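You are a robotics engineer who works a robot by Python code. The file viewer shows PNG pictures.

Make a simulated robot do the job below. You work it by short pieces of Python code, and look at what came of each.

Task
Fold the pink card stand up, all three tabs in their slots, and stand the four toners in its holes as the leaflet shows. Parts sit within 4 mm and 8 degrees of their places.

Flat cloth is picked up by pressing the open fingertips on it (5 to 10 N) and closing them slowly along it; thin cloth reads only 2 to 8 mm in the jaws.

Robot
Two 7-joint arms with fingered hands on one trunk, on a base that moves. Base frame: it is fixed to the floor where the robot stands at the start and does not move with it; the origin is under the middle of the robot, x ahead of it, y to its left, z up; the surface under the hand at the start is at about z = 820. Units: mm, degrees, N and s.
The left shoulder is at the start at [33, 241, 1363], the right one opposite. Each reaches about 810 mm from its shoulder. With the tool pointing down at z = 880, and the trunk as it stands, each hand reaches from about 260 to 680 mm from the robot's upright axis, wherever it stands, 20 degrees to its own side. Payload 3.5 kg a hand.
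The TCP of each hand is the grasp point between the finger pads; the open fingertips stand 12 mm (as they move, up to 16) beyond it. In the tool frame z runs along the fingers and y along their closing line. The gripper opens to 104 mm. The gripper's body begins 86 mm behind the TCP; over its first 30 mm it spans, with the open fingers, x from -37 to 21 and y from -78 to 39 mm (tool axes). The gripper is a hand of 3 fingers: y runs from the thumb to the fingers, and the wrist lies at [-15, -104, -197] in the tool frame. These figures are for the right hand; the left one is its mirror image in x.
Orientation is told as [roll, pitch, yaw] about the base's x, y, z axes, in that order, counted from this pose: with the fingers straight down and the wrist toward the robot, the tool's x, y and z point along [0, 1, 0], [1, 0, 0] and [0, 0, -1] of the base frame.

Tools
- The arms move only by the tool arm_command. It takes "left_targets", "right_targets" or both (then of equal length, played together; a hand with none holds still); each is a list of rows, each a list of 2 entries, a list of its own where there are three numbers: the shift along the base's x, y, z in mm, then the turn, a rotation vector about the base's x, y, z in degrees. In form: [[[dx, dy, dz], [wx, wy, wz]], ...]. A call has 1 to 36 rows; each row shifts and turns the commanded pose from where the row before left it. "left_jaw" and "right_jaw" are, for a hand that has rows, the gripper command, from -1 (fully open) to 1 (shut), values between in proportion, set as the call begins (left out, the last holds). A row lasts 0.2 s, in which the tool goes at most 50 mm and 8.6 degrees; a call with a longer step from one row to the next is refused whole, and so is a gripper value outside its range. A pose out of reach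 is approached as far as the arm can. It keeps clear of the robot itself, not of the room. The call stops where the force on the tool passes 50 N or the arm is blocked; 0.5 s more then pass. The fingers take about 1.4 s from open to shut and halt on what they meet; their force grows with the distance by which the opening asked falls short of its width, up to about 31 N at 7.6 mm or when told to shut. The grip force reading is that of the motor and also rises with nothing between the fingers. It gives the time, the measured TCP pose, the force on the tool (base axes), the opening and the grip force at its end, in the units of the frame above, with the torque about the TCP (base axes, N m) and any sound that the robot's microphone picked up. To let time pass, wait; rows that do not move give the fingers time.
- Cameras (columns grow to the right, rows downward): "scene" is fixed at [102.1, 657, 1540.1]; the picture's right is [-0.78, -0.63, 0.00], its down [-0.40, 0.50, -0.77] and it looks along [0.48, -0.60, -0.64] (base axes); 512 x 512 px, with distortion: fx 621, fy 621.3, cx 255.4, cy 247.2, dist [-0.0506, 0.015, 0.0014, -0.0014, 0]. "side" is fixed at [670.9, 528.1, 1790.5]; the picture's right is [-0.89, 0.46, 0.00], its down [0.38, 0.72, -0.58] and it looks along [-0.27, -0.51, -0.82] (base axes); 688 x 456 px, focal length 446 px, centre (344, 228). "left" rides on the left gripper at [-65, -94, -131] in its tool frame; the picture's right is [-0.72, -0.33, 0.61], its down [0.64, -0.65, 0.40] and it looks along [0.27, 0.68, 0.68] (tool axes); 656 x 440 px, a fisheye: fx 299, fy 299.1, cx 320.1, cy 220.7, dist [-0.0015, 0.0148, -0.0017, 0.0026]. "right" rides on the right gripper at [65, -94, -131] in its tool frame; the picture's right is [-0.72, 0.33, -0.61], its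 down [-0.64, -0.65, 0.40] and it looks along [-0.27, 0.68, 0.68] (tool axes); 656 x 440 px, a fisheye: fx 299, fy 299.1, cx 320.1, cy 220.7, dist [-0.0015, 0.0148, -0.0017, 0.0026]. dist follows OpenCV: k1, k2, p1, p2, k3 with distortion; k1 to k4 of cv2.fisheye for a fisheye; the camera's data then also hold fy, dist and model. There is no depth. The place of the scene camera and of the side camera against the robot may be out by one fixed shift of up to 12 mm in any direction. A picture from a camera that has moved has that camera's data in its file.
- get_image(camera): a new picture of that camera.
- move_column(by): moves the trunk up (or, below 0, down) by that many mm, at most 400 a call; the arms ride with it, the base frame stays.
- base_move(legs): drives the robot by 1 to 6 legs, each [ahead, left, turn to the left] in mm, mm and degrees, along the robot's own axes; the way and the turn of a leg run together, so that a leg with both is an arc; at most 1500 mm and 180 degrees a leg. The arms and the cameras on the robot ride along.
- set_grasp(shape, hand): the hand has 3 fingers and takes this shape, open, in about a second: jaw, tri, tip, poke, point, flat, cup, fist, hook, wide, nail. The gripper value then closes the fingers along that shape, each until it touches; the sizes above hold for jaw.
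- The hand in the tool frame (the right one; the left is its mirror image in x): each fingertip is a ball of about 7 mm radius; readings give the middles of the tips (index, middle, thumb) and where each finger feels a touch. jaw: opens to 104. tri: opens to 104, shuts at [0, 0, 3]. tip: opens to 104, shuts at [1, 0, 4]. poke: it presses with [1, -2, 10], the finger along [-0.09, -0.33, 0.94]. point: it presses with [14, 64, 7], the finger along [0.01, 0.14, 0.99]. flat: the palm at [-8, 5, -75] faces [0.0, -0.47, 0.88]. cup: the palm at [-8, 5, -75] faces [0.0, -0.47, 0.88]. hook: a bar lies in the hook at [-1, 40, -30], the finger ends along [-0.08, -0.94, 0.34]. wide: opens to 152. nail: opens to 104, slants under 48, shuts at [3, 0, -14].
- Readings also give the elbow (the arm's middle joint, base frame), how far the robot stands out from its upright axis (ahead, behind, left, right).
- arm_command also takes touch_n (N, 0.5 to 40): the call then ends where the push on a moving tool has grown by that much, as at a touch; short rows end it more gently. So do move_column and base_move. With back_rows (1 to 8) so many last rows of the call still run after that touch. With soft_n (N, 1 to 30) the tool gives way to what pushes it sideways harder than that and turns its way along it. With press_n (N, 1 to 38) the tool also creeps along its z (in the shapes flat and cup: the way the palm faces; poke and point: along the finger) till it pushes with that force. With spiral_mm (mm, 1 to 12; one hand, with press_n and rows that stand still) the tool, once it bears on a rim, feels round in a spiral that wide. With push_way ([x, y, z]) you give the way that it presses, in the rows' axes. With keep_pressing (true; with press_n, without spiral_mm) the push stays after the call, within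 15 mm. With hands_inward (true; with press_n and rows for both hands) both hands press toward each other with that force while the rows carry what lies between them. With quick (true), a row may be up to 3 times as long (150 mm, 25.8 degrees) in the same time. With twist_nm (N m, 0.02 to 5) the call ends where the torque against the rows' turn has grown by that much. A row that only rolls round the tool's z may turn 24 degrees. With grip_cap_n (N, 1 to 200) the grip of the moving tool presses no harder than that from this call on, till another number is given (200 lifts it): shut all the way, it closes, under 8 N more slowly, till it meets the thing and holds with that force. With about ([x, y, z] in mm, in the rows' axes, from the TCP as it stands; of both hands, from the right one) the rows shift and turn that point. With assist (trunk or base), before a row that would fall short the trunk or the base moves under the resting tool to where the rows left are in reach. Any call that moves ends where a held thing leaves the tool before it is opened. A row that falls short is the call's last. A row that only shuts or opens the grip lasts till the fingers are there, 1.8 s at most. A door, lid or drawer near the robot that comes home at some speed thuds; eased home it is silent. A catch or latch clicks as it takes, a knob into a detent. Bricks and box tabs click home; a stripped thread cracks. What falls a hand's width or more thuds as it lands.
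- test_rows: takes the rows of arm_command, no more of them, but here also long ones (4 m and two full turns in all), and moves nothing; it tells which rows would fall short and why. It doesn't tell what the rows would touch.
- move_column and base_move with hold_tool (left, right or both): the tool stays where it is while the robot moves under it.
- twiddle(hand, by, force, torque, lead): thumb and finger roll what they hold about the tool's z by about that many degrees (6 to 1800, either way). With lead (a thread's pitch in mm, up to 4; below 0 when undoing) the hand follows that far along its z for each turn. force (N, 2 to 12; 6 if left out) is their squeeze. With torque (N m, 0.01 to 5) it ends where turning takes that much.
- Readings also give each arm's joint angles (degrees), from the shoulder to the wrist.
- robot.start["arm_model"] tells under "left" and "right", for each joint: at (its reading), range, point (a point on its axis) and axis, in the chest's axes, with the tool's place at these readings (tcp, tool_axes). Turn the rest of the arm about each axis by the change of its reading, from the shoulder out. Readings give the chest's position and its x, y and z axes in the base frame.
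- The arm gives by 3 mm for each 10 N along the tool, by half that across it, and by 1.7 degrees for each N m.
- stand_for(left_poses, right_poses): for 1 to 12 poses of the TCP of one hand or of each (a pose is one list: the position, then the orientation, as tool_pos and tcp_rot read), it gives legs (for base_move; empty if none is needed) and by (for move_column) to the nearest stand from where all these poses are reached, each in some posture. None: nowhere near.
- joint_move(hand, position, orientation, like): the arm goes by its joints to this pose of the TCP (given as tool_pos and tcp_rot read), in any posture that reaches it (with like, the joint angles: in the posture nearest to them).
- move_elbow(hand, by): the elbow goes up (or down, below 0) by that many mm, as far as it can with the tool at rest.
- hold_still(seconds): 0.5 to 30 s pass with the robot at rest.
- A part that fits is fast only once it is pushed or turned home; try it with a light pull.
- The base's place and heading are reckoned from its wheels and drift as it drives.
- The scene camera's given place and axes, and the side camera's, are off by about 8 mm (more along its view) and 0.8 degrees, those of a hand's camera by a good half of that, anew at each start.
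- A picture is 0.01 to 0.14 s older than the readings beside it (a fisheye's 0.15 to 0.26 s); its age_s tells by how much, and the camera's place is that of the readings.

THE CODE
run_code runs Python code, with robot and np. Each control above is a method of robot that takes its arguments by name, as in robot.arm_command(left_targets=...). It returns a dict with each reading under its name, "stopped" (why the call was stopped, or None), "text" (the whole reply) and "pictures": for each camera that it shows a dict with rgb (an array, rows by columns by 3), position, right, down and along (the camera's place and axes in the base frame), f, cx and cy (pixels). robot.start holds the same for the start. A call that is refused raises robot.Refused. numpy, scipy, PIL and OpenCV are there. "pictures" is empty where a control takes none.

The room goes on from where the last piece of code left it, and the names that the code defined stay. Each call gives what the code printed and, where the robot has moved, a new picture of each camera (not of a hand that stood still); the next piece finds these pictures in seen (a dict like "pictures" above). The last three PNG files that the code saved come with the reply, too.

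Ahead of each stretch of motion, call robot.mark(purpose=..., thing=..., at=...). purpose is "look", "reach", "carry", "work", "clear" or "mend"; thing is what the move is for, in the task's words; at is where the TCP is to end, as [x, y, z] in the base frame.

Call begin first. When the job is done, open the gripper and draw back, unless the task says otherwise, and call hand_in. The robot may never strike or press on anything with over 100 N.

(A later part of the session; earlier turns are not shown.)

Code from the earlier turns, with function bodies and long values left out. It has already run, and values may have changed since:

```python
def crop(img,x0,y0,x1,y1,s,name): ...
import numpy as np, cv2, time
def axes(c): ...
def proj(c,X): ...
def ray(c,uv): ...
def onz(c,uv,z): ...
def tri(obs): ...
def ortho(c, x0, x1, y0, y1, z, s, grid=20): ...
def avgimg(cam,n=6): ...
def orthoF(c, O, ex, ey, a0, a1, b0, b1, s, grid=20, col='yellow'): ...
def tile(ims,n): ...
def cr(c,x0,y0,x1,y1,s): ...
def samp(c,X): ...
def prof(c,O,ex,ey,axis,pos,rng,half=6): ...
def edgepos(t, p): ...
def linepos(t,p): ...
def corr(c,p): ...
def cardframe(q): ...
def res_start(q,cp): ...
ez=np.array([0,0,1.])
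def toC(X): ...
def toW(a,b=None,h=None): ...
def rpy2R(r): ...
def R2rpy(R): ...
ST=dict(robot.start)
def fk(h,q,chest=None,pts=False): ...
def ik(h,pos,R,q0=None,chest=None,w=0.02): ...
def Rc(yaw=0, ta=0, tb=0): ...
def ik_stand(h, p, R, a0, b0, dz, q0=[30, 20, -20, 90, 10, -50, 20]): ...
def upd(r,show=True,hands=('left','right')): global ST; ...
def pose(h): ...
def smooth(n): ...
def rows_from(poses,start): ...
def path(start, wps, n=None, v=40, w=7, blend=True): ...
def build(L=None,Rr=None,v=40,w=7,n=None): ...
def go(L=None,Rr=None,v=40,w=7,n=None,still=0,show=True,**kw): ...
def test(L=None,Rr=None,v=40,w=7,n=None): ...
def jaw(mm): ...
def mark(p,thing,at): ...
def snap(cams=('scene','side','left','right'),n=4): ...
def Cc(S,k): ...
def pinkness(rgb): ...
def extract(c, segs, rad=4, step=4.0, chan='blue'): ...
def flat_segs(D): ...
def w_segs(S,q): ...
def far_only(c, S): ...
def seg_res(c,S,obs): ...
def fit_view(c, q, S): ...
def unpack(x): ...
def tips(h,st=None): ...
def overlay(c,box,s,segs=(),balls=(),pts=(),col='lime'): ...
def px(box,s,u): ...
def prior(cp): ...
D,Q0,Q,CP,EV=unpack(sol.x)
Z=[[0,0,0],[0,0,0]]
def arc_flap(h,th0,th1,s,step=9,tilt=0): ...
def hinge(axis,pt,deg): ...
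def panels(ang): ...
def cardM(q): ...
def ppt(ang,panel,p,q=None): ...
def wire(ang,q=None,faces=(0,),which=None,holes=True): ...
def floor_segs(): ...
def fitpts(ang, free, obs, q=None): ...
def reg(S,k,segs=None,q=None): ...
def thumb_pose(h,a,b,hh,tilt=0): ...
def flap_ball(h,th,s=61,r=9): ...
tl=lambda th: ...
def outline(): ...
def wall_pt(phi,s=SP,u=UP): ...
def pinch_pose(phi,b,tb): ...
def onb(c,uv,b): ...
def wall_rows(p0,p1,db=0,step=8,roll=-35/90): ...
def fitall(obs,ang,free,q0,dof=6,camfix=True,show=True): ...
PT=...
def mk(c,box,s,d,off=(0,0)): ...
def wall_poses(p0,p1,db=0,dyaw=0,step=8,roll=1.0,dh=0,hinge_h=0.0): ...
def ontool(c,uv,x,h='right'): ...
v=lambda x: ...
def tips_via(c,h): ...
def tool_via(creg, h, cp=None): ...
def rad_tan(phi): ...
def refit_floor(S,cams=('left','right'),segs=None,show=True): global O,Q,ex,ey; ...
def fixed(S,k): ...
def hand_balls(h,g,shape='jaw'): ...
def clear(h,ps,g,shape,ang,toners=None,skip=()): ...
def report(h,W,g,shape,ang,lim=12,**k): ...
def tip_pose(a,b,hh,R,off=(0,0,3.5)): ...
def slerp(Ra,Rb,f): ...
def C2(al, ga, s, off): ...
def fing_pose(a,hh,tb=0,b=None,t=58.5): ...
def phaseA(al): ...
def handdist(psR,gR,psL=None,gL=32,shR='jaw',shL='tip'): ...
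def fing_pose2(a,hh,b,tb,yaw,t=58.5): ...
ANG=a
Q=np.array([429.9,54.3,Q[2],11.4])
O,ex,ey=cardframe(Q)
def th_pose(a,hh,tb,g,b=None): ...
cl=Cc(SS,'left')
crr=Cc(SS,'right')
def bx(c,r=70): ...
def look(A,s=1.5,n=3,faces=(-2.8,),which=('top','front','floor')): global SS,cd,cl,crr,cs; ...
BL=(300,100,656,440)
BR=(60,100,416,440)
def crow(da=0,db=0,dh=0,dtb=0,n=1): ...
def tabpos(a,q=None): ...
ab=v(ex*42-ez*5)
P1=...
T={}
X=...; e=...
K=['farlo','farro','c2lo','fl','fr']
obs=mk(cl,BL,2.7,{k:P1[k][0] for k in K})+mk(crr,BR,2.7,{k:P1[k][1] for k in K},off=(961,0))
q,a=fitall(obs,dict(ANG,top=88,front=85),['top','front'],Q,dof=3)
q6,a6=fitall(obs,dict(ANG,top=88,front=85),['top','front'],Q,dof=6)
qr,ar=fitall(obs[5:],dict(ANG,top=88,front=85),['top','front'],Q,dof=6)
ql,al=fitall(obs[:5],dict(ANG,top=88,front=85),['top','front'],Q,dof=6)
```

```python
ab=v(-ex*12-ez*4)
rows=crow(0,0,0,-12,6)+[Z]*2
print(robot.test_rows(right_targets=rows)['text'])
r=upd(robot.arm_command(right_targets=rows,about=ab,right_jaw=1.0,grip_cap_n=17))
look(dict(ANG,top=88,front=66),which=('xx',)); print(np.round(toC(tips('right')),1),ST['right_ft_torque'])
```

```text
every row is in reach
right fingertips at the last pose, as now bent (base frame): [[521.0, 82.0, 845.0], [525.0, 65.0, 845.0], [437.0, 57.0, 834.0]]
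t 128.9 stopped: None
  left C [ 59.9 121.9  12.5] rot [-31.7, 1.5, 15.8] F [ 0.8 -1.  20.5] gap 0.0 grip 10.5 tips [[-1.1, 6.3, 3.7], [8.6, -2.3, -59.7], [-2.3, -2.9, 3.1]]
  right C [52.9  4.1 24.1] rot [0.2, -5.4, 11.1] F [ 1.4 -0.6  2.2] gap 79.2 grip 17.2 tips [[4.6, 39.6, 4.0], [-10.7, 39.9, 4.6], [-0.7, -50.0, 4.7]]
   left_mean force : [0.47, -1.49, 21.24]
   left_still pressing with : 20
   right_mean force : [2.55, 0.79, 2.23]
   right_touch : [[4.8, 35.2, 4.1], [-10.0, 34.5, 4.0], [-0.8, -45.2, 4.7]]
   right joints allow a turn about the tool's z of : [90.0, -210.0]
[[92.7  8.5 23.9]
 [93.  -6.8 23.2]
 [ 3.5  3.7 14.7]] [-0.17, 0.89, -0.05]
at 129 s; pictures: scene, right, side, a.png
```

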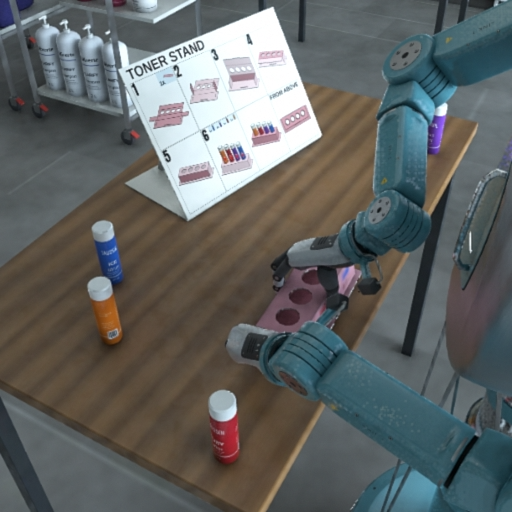

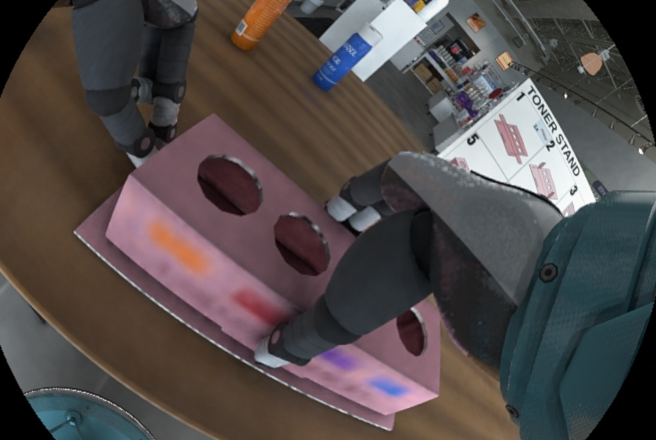

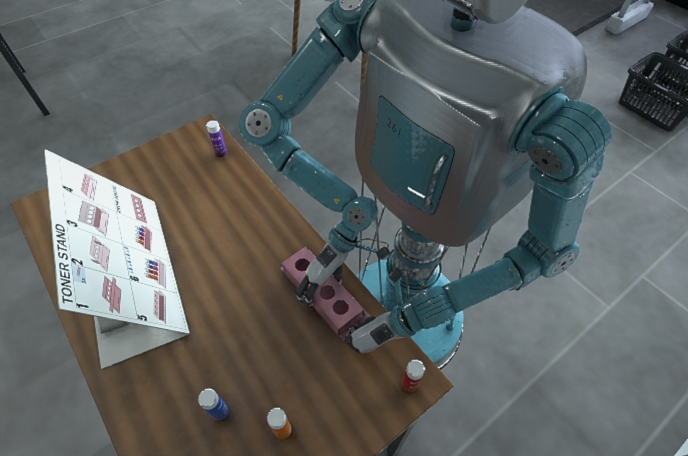

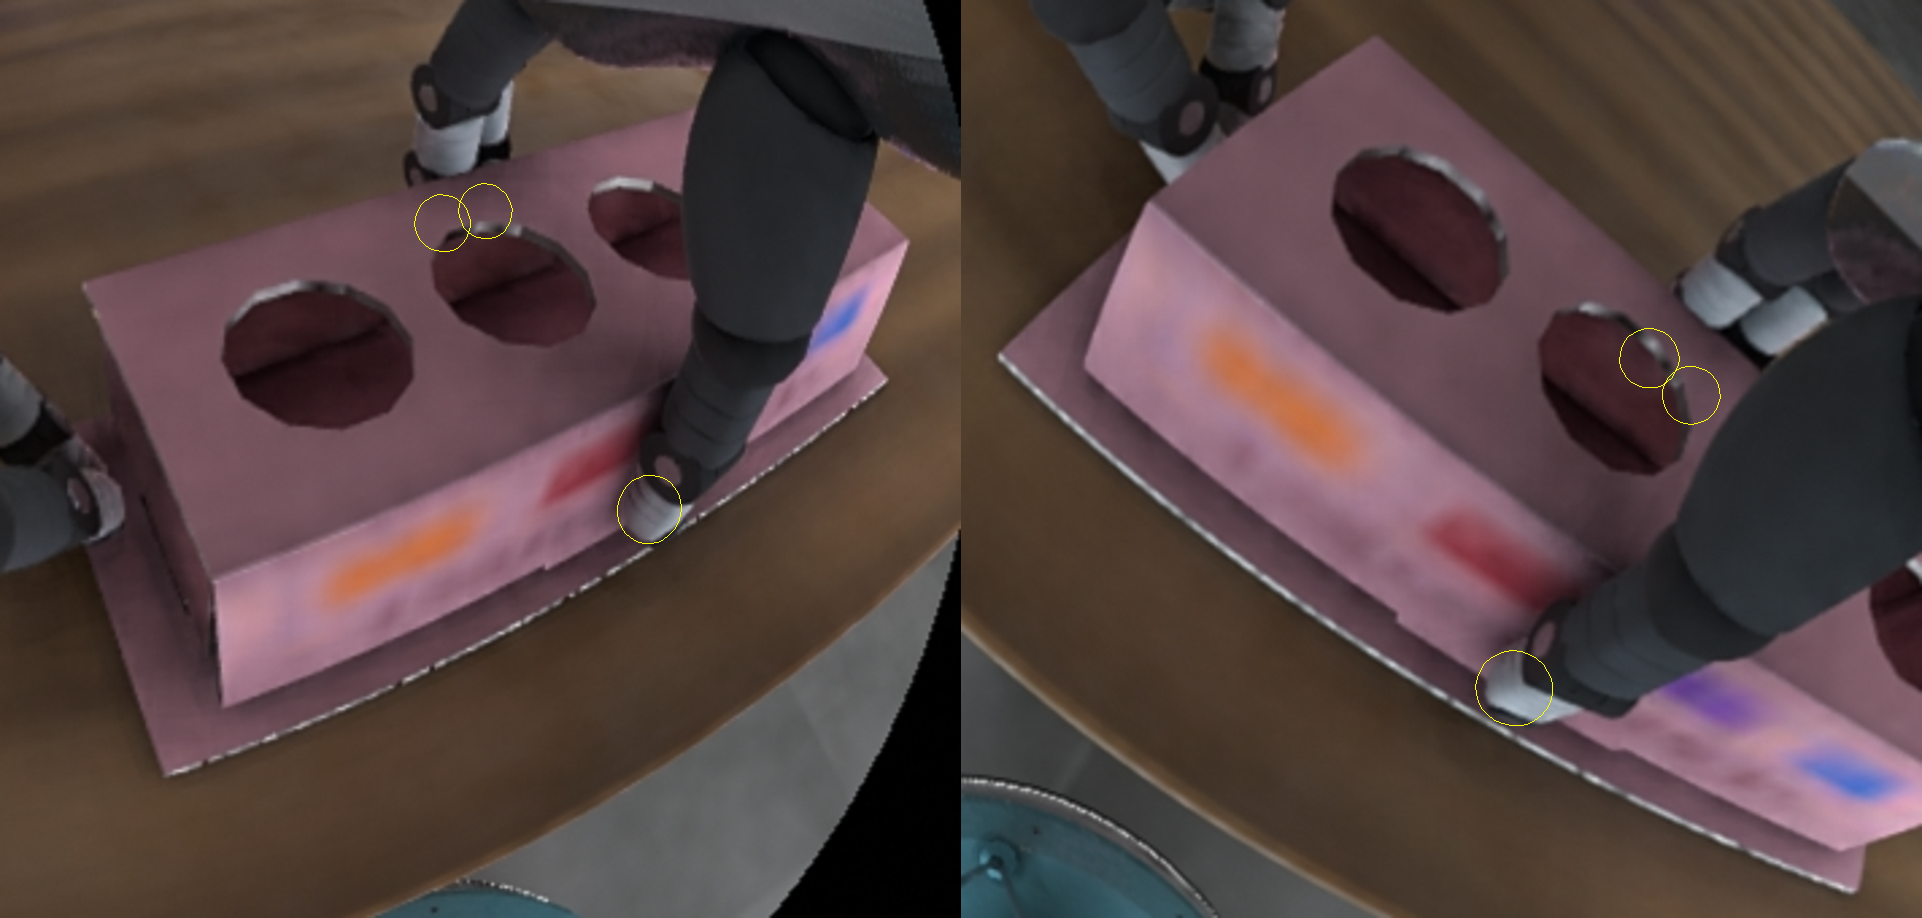

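```python
r=upd(robot.arm_command(right_targets=[Z]+crow(2.5,0,0,0.6,3)+[Z]*3,right_jaw=1.0,grip_cap_n=25))
look(dict(ANG,top=88,front=66),which=('xx',)); print(np.round(toC(tips('right')),1),ST['right_ft_torque'])
```

```text
t 130.4 stopped: None
  left C [ 59.8 121.9  12.4] rot [-31.7, 1.5, 15.8] F [ 0.4 -1.5 20.2] gap 0.0 grip 10.0 tips [[-1.1, 6.3, 3.7], [8.6, -2.3, -59.7], [-2.3, -2.9, 3.1]]
  right C [57.1  3.1 24.1] rot [0.0, -6.1, 11.4] F [-0.2  0.1 -0.3] gap 72.6 grip 25.3 tips [[6.6, 35.9, 3.7], [-11.6, 37.1, 3.8], [-0.6, -45.5, 4.3]]
   left_mean force : [0.22, -1.36, 20.53]
   left_still pressing with : 20
   right_mean force : [0.14, -0.02, -1.07]
   right_touch : [[6.0, 31.7, 4.6], [-11.8, 32.3, 4.0], [-0.8, -40.9, 5.0]]
   right joints allow a turn about the tool's z of : [90.0, -210.0]
   heard : click
[[93.2  9.7 24.2]
 [94.4 -8.5 24.3]
 [12.3  2.5 15. ]] [-0.08, 0.13, -0.11]
at 130 s; pictures: scene, right, side, a.png
```

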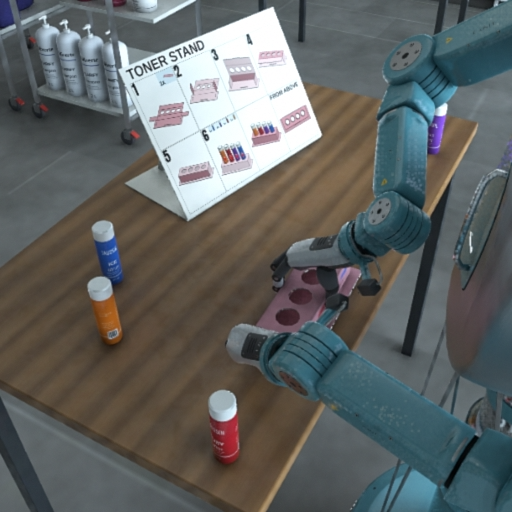

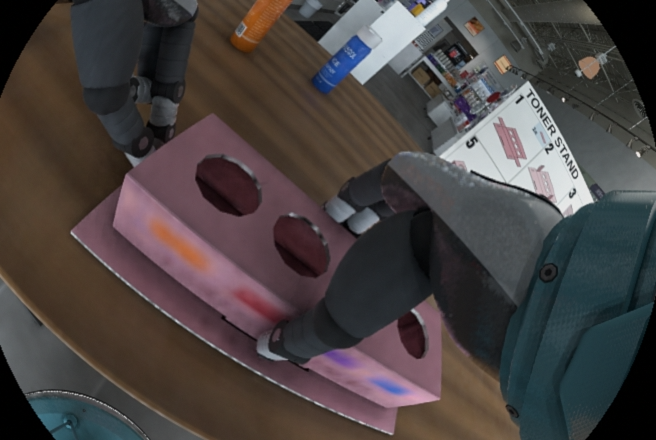

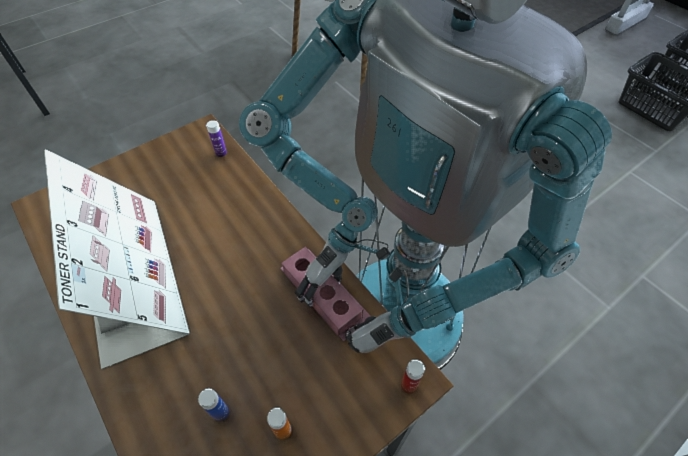

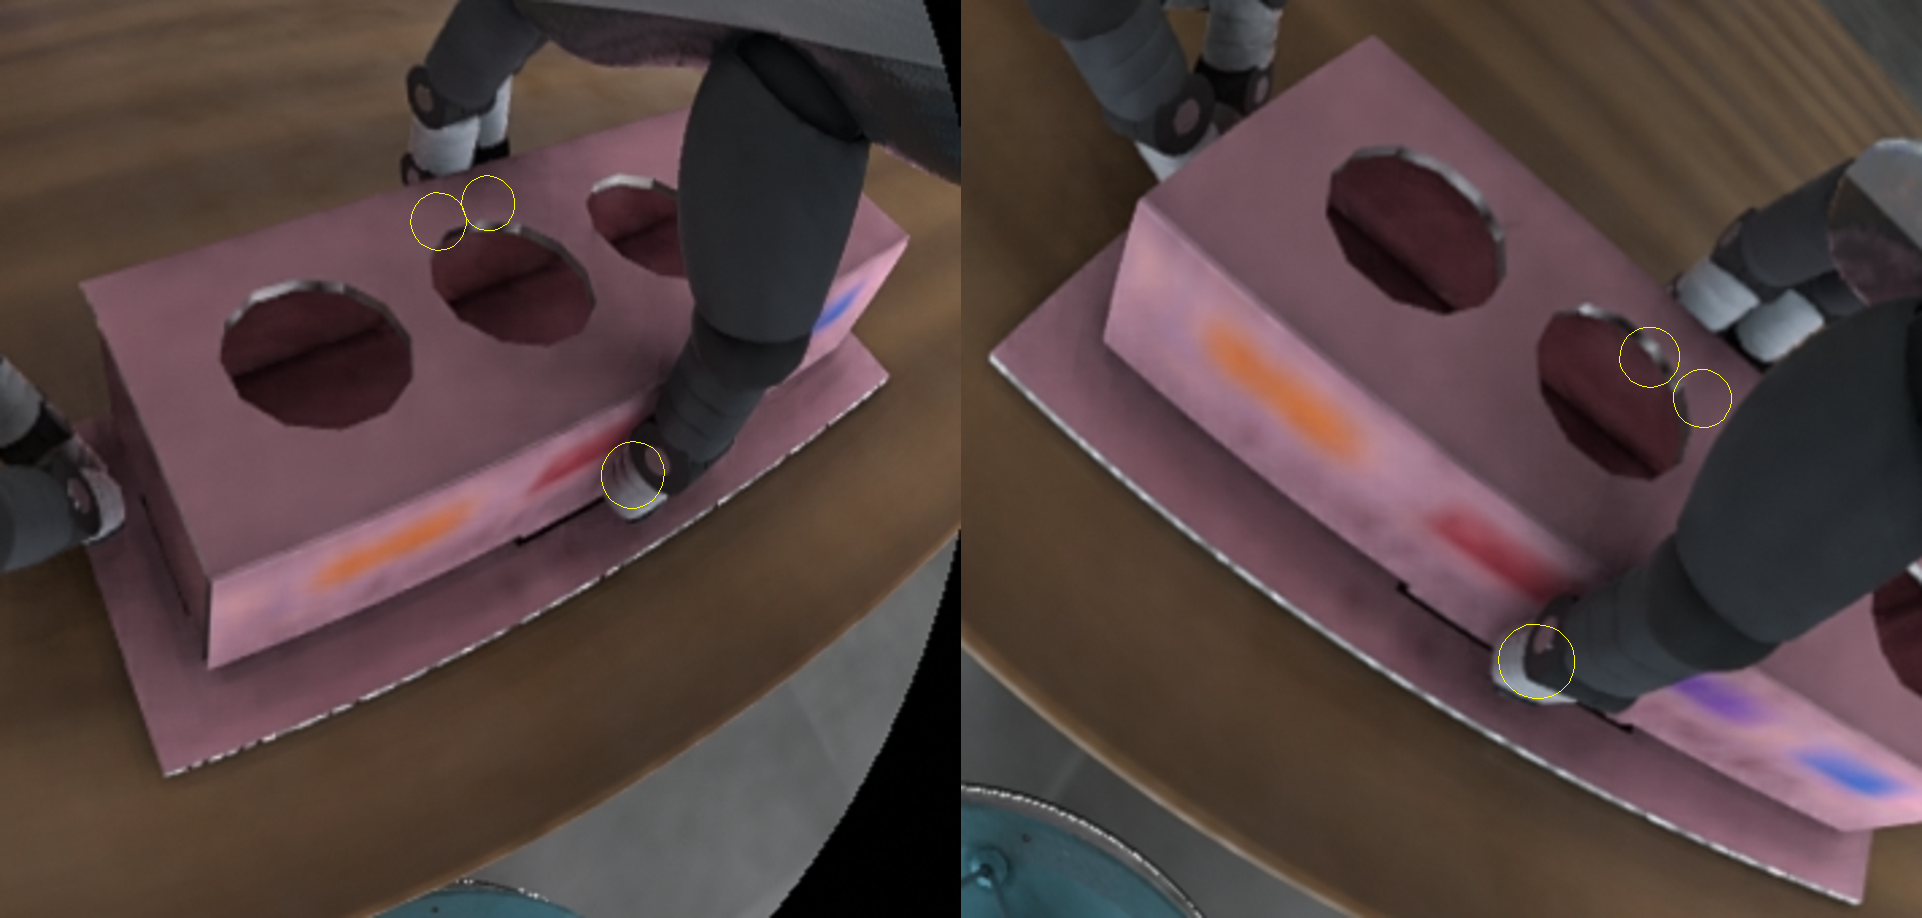

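```python
cl_prev=cl; crr_prev=crr
ab=v(ex*36)
r=upd(robot.arm_command(right_targets=crow(0,0,-4,-3,4)+[Z]*3,about=ab))
look(dict(ANG,top=88,front=66),which=('xx',)); print(np.round(toC(tips('right')),1),ST['right_ft_torque'])
tile([cr(cl_prev,340,290,420,370,8),cr(cl,340,290,420,370,8),cr(crr,90,160,170,240,8),cr(cl_prev,460,260,540,340,8),cr(cl,460,260,540,340,8),cr(crr,190,280,270,360,8)],3).save('b.png')
```

```text
t 131.9 stopped: None
  left C [ 59.7 122.   12.4] rot [-31.7, 1.5, 15.8] F [ 1.7 -1.4 20.6] gap 0.0 grip 10.1 tips [[-1.1, 6.3, 3.7], [8.6, -2.3, -59.7], [-2.3, -2.9, 3.1]]
  right C [56.1  3.9 22.5] rot [0.0, -8.3, 11.3] F [-0.2 -0.4  8.1] gap 72.5 grip 25.2 tips [[6.6, 35.9, 3.7], [-11.6, 37.1, 3.8], [-1.9, -45.9, 4.4]]
   left_mean force : [1.03, -1.38, 20.21]
   left_still pressing with : 20
   right_mean force : [-0.88, -0.31, 7.99]
   right_touch : [[6.4, 31.7, 3.8], [-10.9, 32.8, 3.5], [-1.2, -40.5, 4.7]]
   right joints allow a turn about the tool's z of : [90.0, -210.0]
[[92.1 10.4 24. ]
 [93.3 -7.8 24.1]
 [11.3  2.1 11.5]] [-0.1, 0.49, -0.16]
at 132 s; pictures: scene, side, a.png, b.png
```

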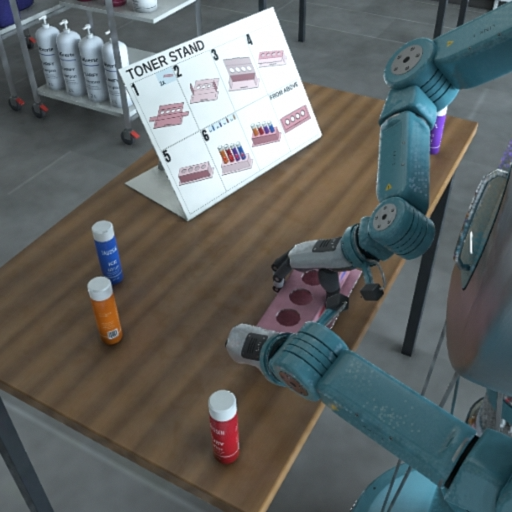

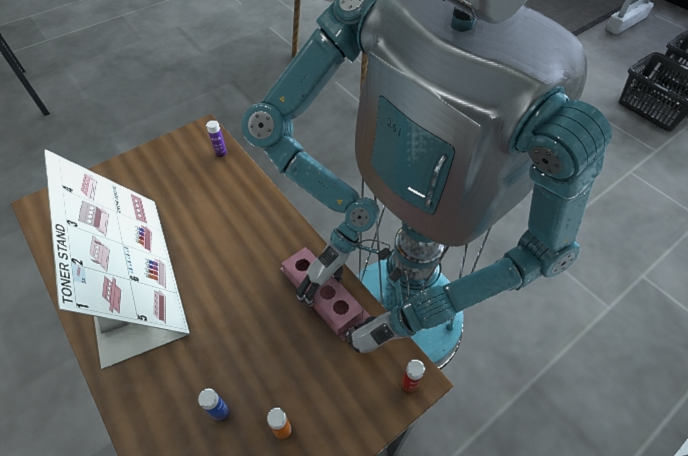

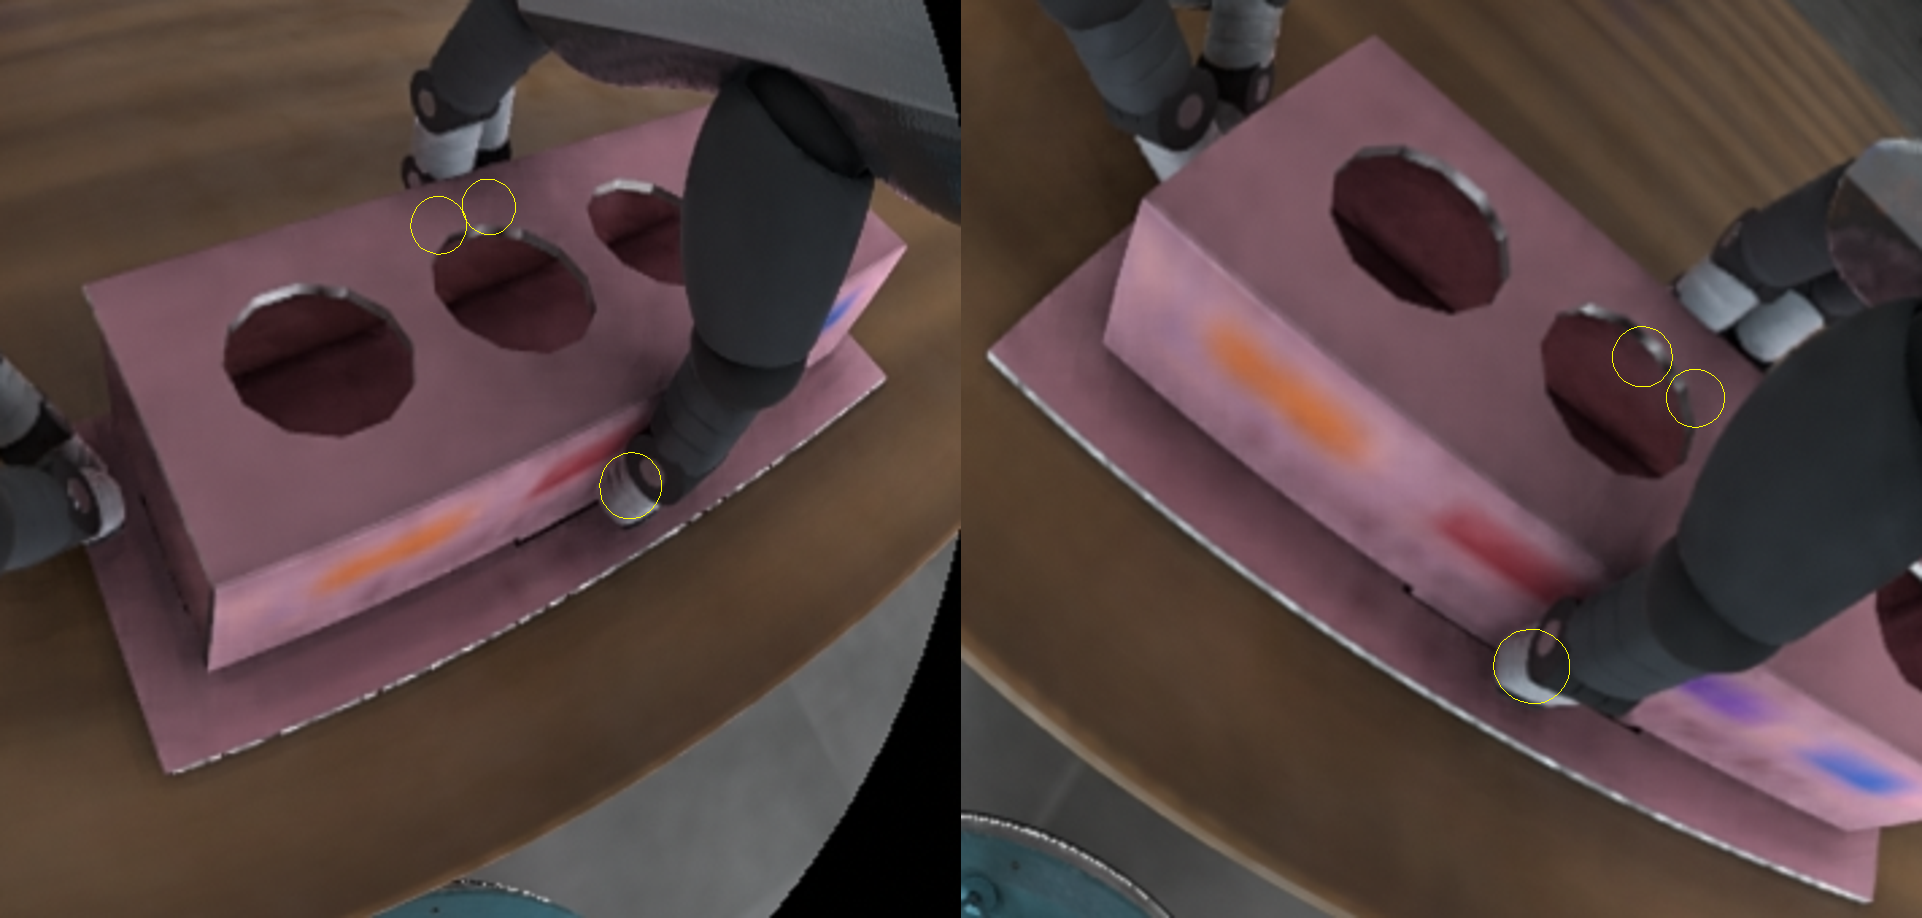

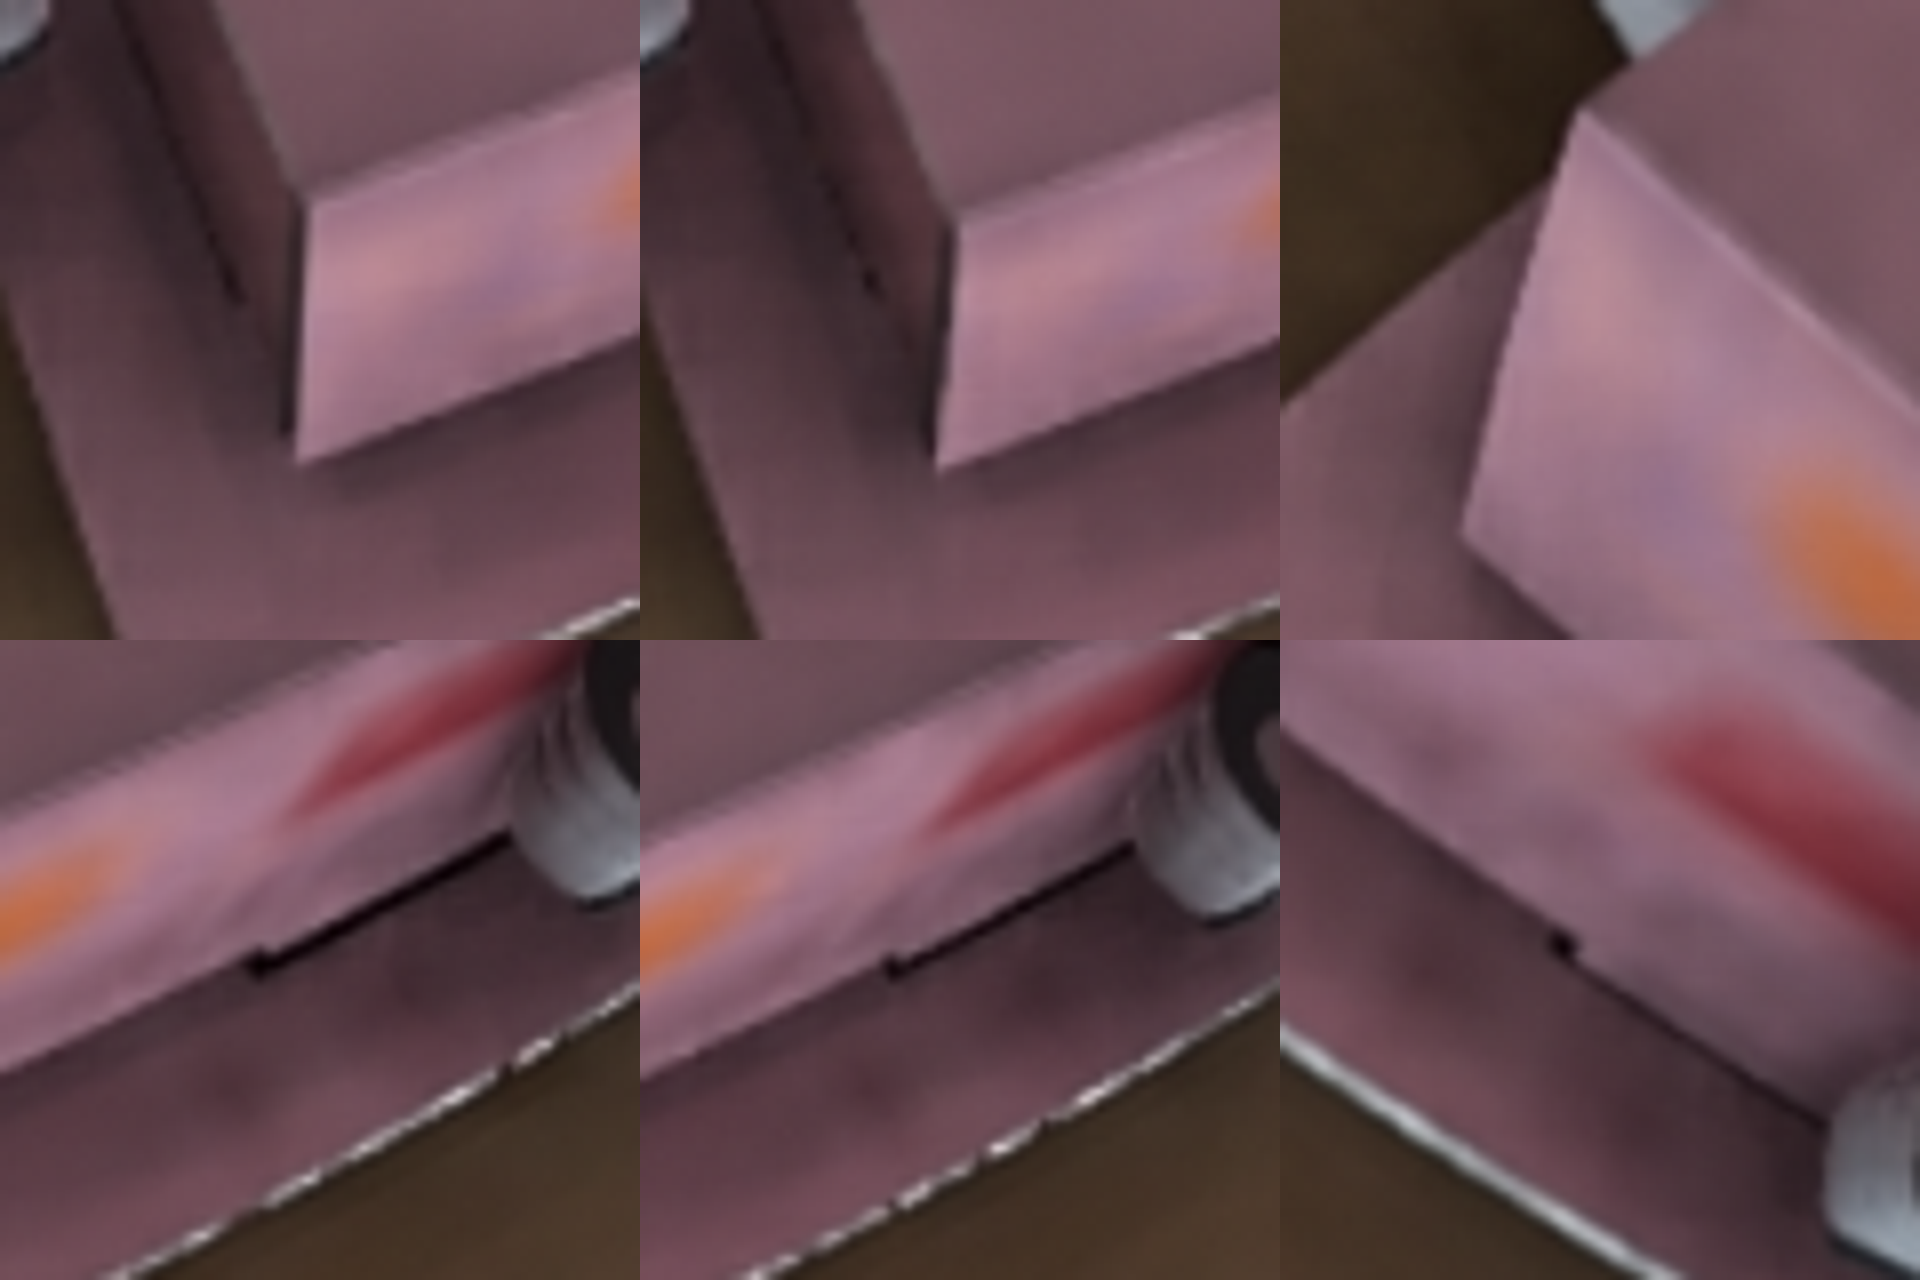

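```python
P1=dict(farlo=((208,671),(1104,343)),c2lo=((83,289),(1375,36)),fl=((169,772),(988,353)),fr=((886,379),(1873,899)))
obsL=mk(cl,BL,2.7,{k:P1[k][0] for k in P1})+mk(cl,BL,2.7,dict(c3ro=(906,246),c3lo=(215,587)))
obsR=mk(crr,BR,2.7,{k:P1[k][1] for k in P1},off=(961,0))+mk(crr,BR,2.7,dict(farro=(1846,831),c3lo=(1143,201)),off=(961,0))
PT['c3lm']=('top',(D['cr3']+0.6,D['top'],-2.0)); PT['c3rm']=('top',(D['cr3']+0.6,-D['top'],-2.0))
for o in(obsL,obsR,obsL+obsR):
    q,a=fitall(o,dict(ANG,top=89,front=91),['top','front'],Q,dof=6); print(tabpos(a))
ql,al=fitall(obsL,dict(ANG,top=89,front=91),['top','front'],Q,dof=6); qr,ar=fitall(obsR,dict(ANG,top=89,front=91),['top','front'],Q,dof=6)
tile([overlay(cl,(310,180,560,410),3.8,wire(al,ql,faces=(-2.8,),which=['front','top'])+wire(al,ql,which=['floor'])),overlay(crr,(60,100,310,330),3.8,wire(ar,qr,faces=(-2.8,),which=['front','top'])+wire(ar,qr,which=['floor']))],2).save('b.png')
```

```text
origin C [ 0.  -2.7 -1. ] dyaw 0.9 tilt [0.2 1. ] {'back': 90.3, 'top': 89.7, 'front': 93.2, 'L': 90, 'R': 90} rms 0.54
[18.2 -0.  -2.5]
origin C [ 0.1 -3.2  1.6] dyaw 1.2 tilt [ 0.4 -0.2] {'back': 90.3, 'top': 90.1, 'front': 93.2, 'L': 90, 'R': 90} rms 0.31
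[18.5 -0.  -2.9]
origin C [ 0.2 -2.7  0.7] dyaw 1.1 tilt [0.3 0.4] {'back': 90.3, 'top': 90.0, 'front': 93.2, 'L': 90, 'R': 90} rms 1.04
[18.5 -0.  -2.9]
origin C [ 0.  -2.7 -1. ] dyaw 0.9 tilt [0.2 1. ] {'back': 90.3, 'top': 89.7, 'front': 93.2, 'L': 90, 'R': 90} rms 0.54
origin C [ 0.1 -3.2  1.6] dyaw 1.2 tilt [ 0.4 -0.2] {'back': 90.3, 'top': 90.1, 'front': 93.2, 'L': 90, 'R': 90} rms 0.31
at 132 s; pictures: b.png
```

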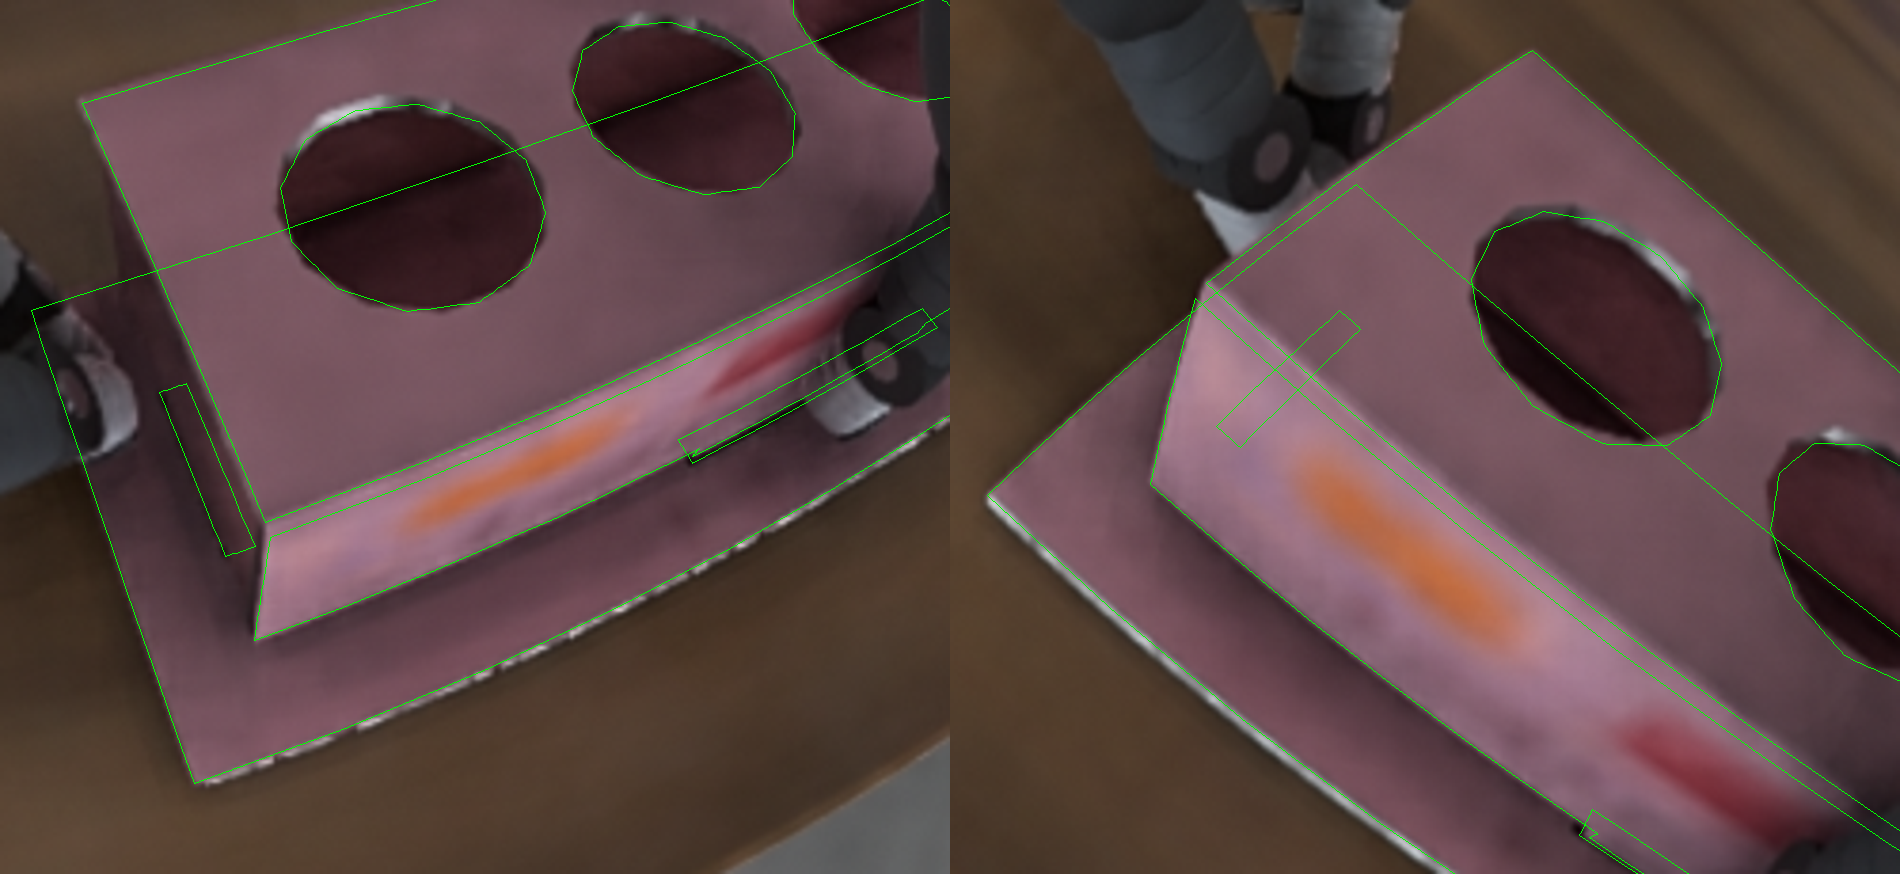

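```python
cl_prev=cl; crr_prev=crr
r=upd(robot.arm_command(right_targets=crow(0,0,-3,-1,2)+[Z]*3,about=ab))
look(dict(ANG,top=88,front=66),which=('xx',)); print(np.round(toC(tips('right')),1),ST['right_ft_torque'])
tile([cr(cl_prev,340,290,420,370,8),cr(cl,340,290,420,370,8),cr(crr,90,160,170,240,8),cr(cl_prev,460,260,540,340,8),cr(cl,460,260,540,340,8),cr(crr,190,280,270,360,8)],3).save('b.png')
import cv2
def shift(c0,c1,box):
    x0,y0,x1,y1=box; a=c0['rgb'][y0:y1,x0:x1].astype(np.float32).mean(2); b=c1['rgb'][y0:y1,x0:x1].astype(np.float32).mean(2)
    M=np.eye(2,3,dtype=np.float32); cc,M=cv2.findTransformECC(a,b,M,cv2.MOTION_TRANSLATION,(3,200,1e-6),None,1); return np.round(M[:,2],2)
for nm,bxx in dict(c3l=(366,305,394,328),fl=(350,372,378,395),hole0=(378,200,458,268),c2l=(322,198,345,220),foot=(368,335,395,355)).items(): print(nm,shift(cl_prev,cl,bxx))
```

```text
t 133.0 stopped: None
  left C [ 59.7 122.   12.4] rot [-31.6, 1.5, 15.8] F [ 1.3 -0.7 20. ] gap 0.0 grip 9.7 tips [[-1.1, 6.3, 3.7], [8.6, -2.3, -59.7], [-2.3, -2.9, 3.1]]
  right C [55.4  3.3 20.7] rot [0.1, -9.3, 11.2] F [-1.5 -0.5 16.3] gap 71.5 grip 25.5 tips [[6.6, 35.9, 3.7], [-11.6, 37.1, 3.8], [-1.9, -45.9, 4.4]]
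   left_mean force : [1.5, -0.92, 20.43]
   left_still pressing with : 20
   right_mean force : [-0.38, -1.29, 16.34]
   right_touch : [[5.7, 32.0, 3.1], [-10.5, 32.5, 3.2], [-1.4, -41.5, 4.0]]
   right joints allow a turn about the tool's z of : [90.0, -210.0]
[[91.5  9.8 22.9]
 [92.6 -8.4 22.9]
 [10.9  1.6  8.9]] [-0.13, 0.62, -0.14]
c3l [-0.11  0.15]
fl [-0.24  0.27]
hole0 [-0.11 -0.  ]
c2l [ 0.05 -0.01]
foot [-0.06  0.02]
at 133 s; pictures: scene, side, a.png, b.png
```

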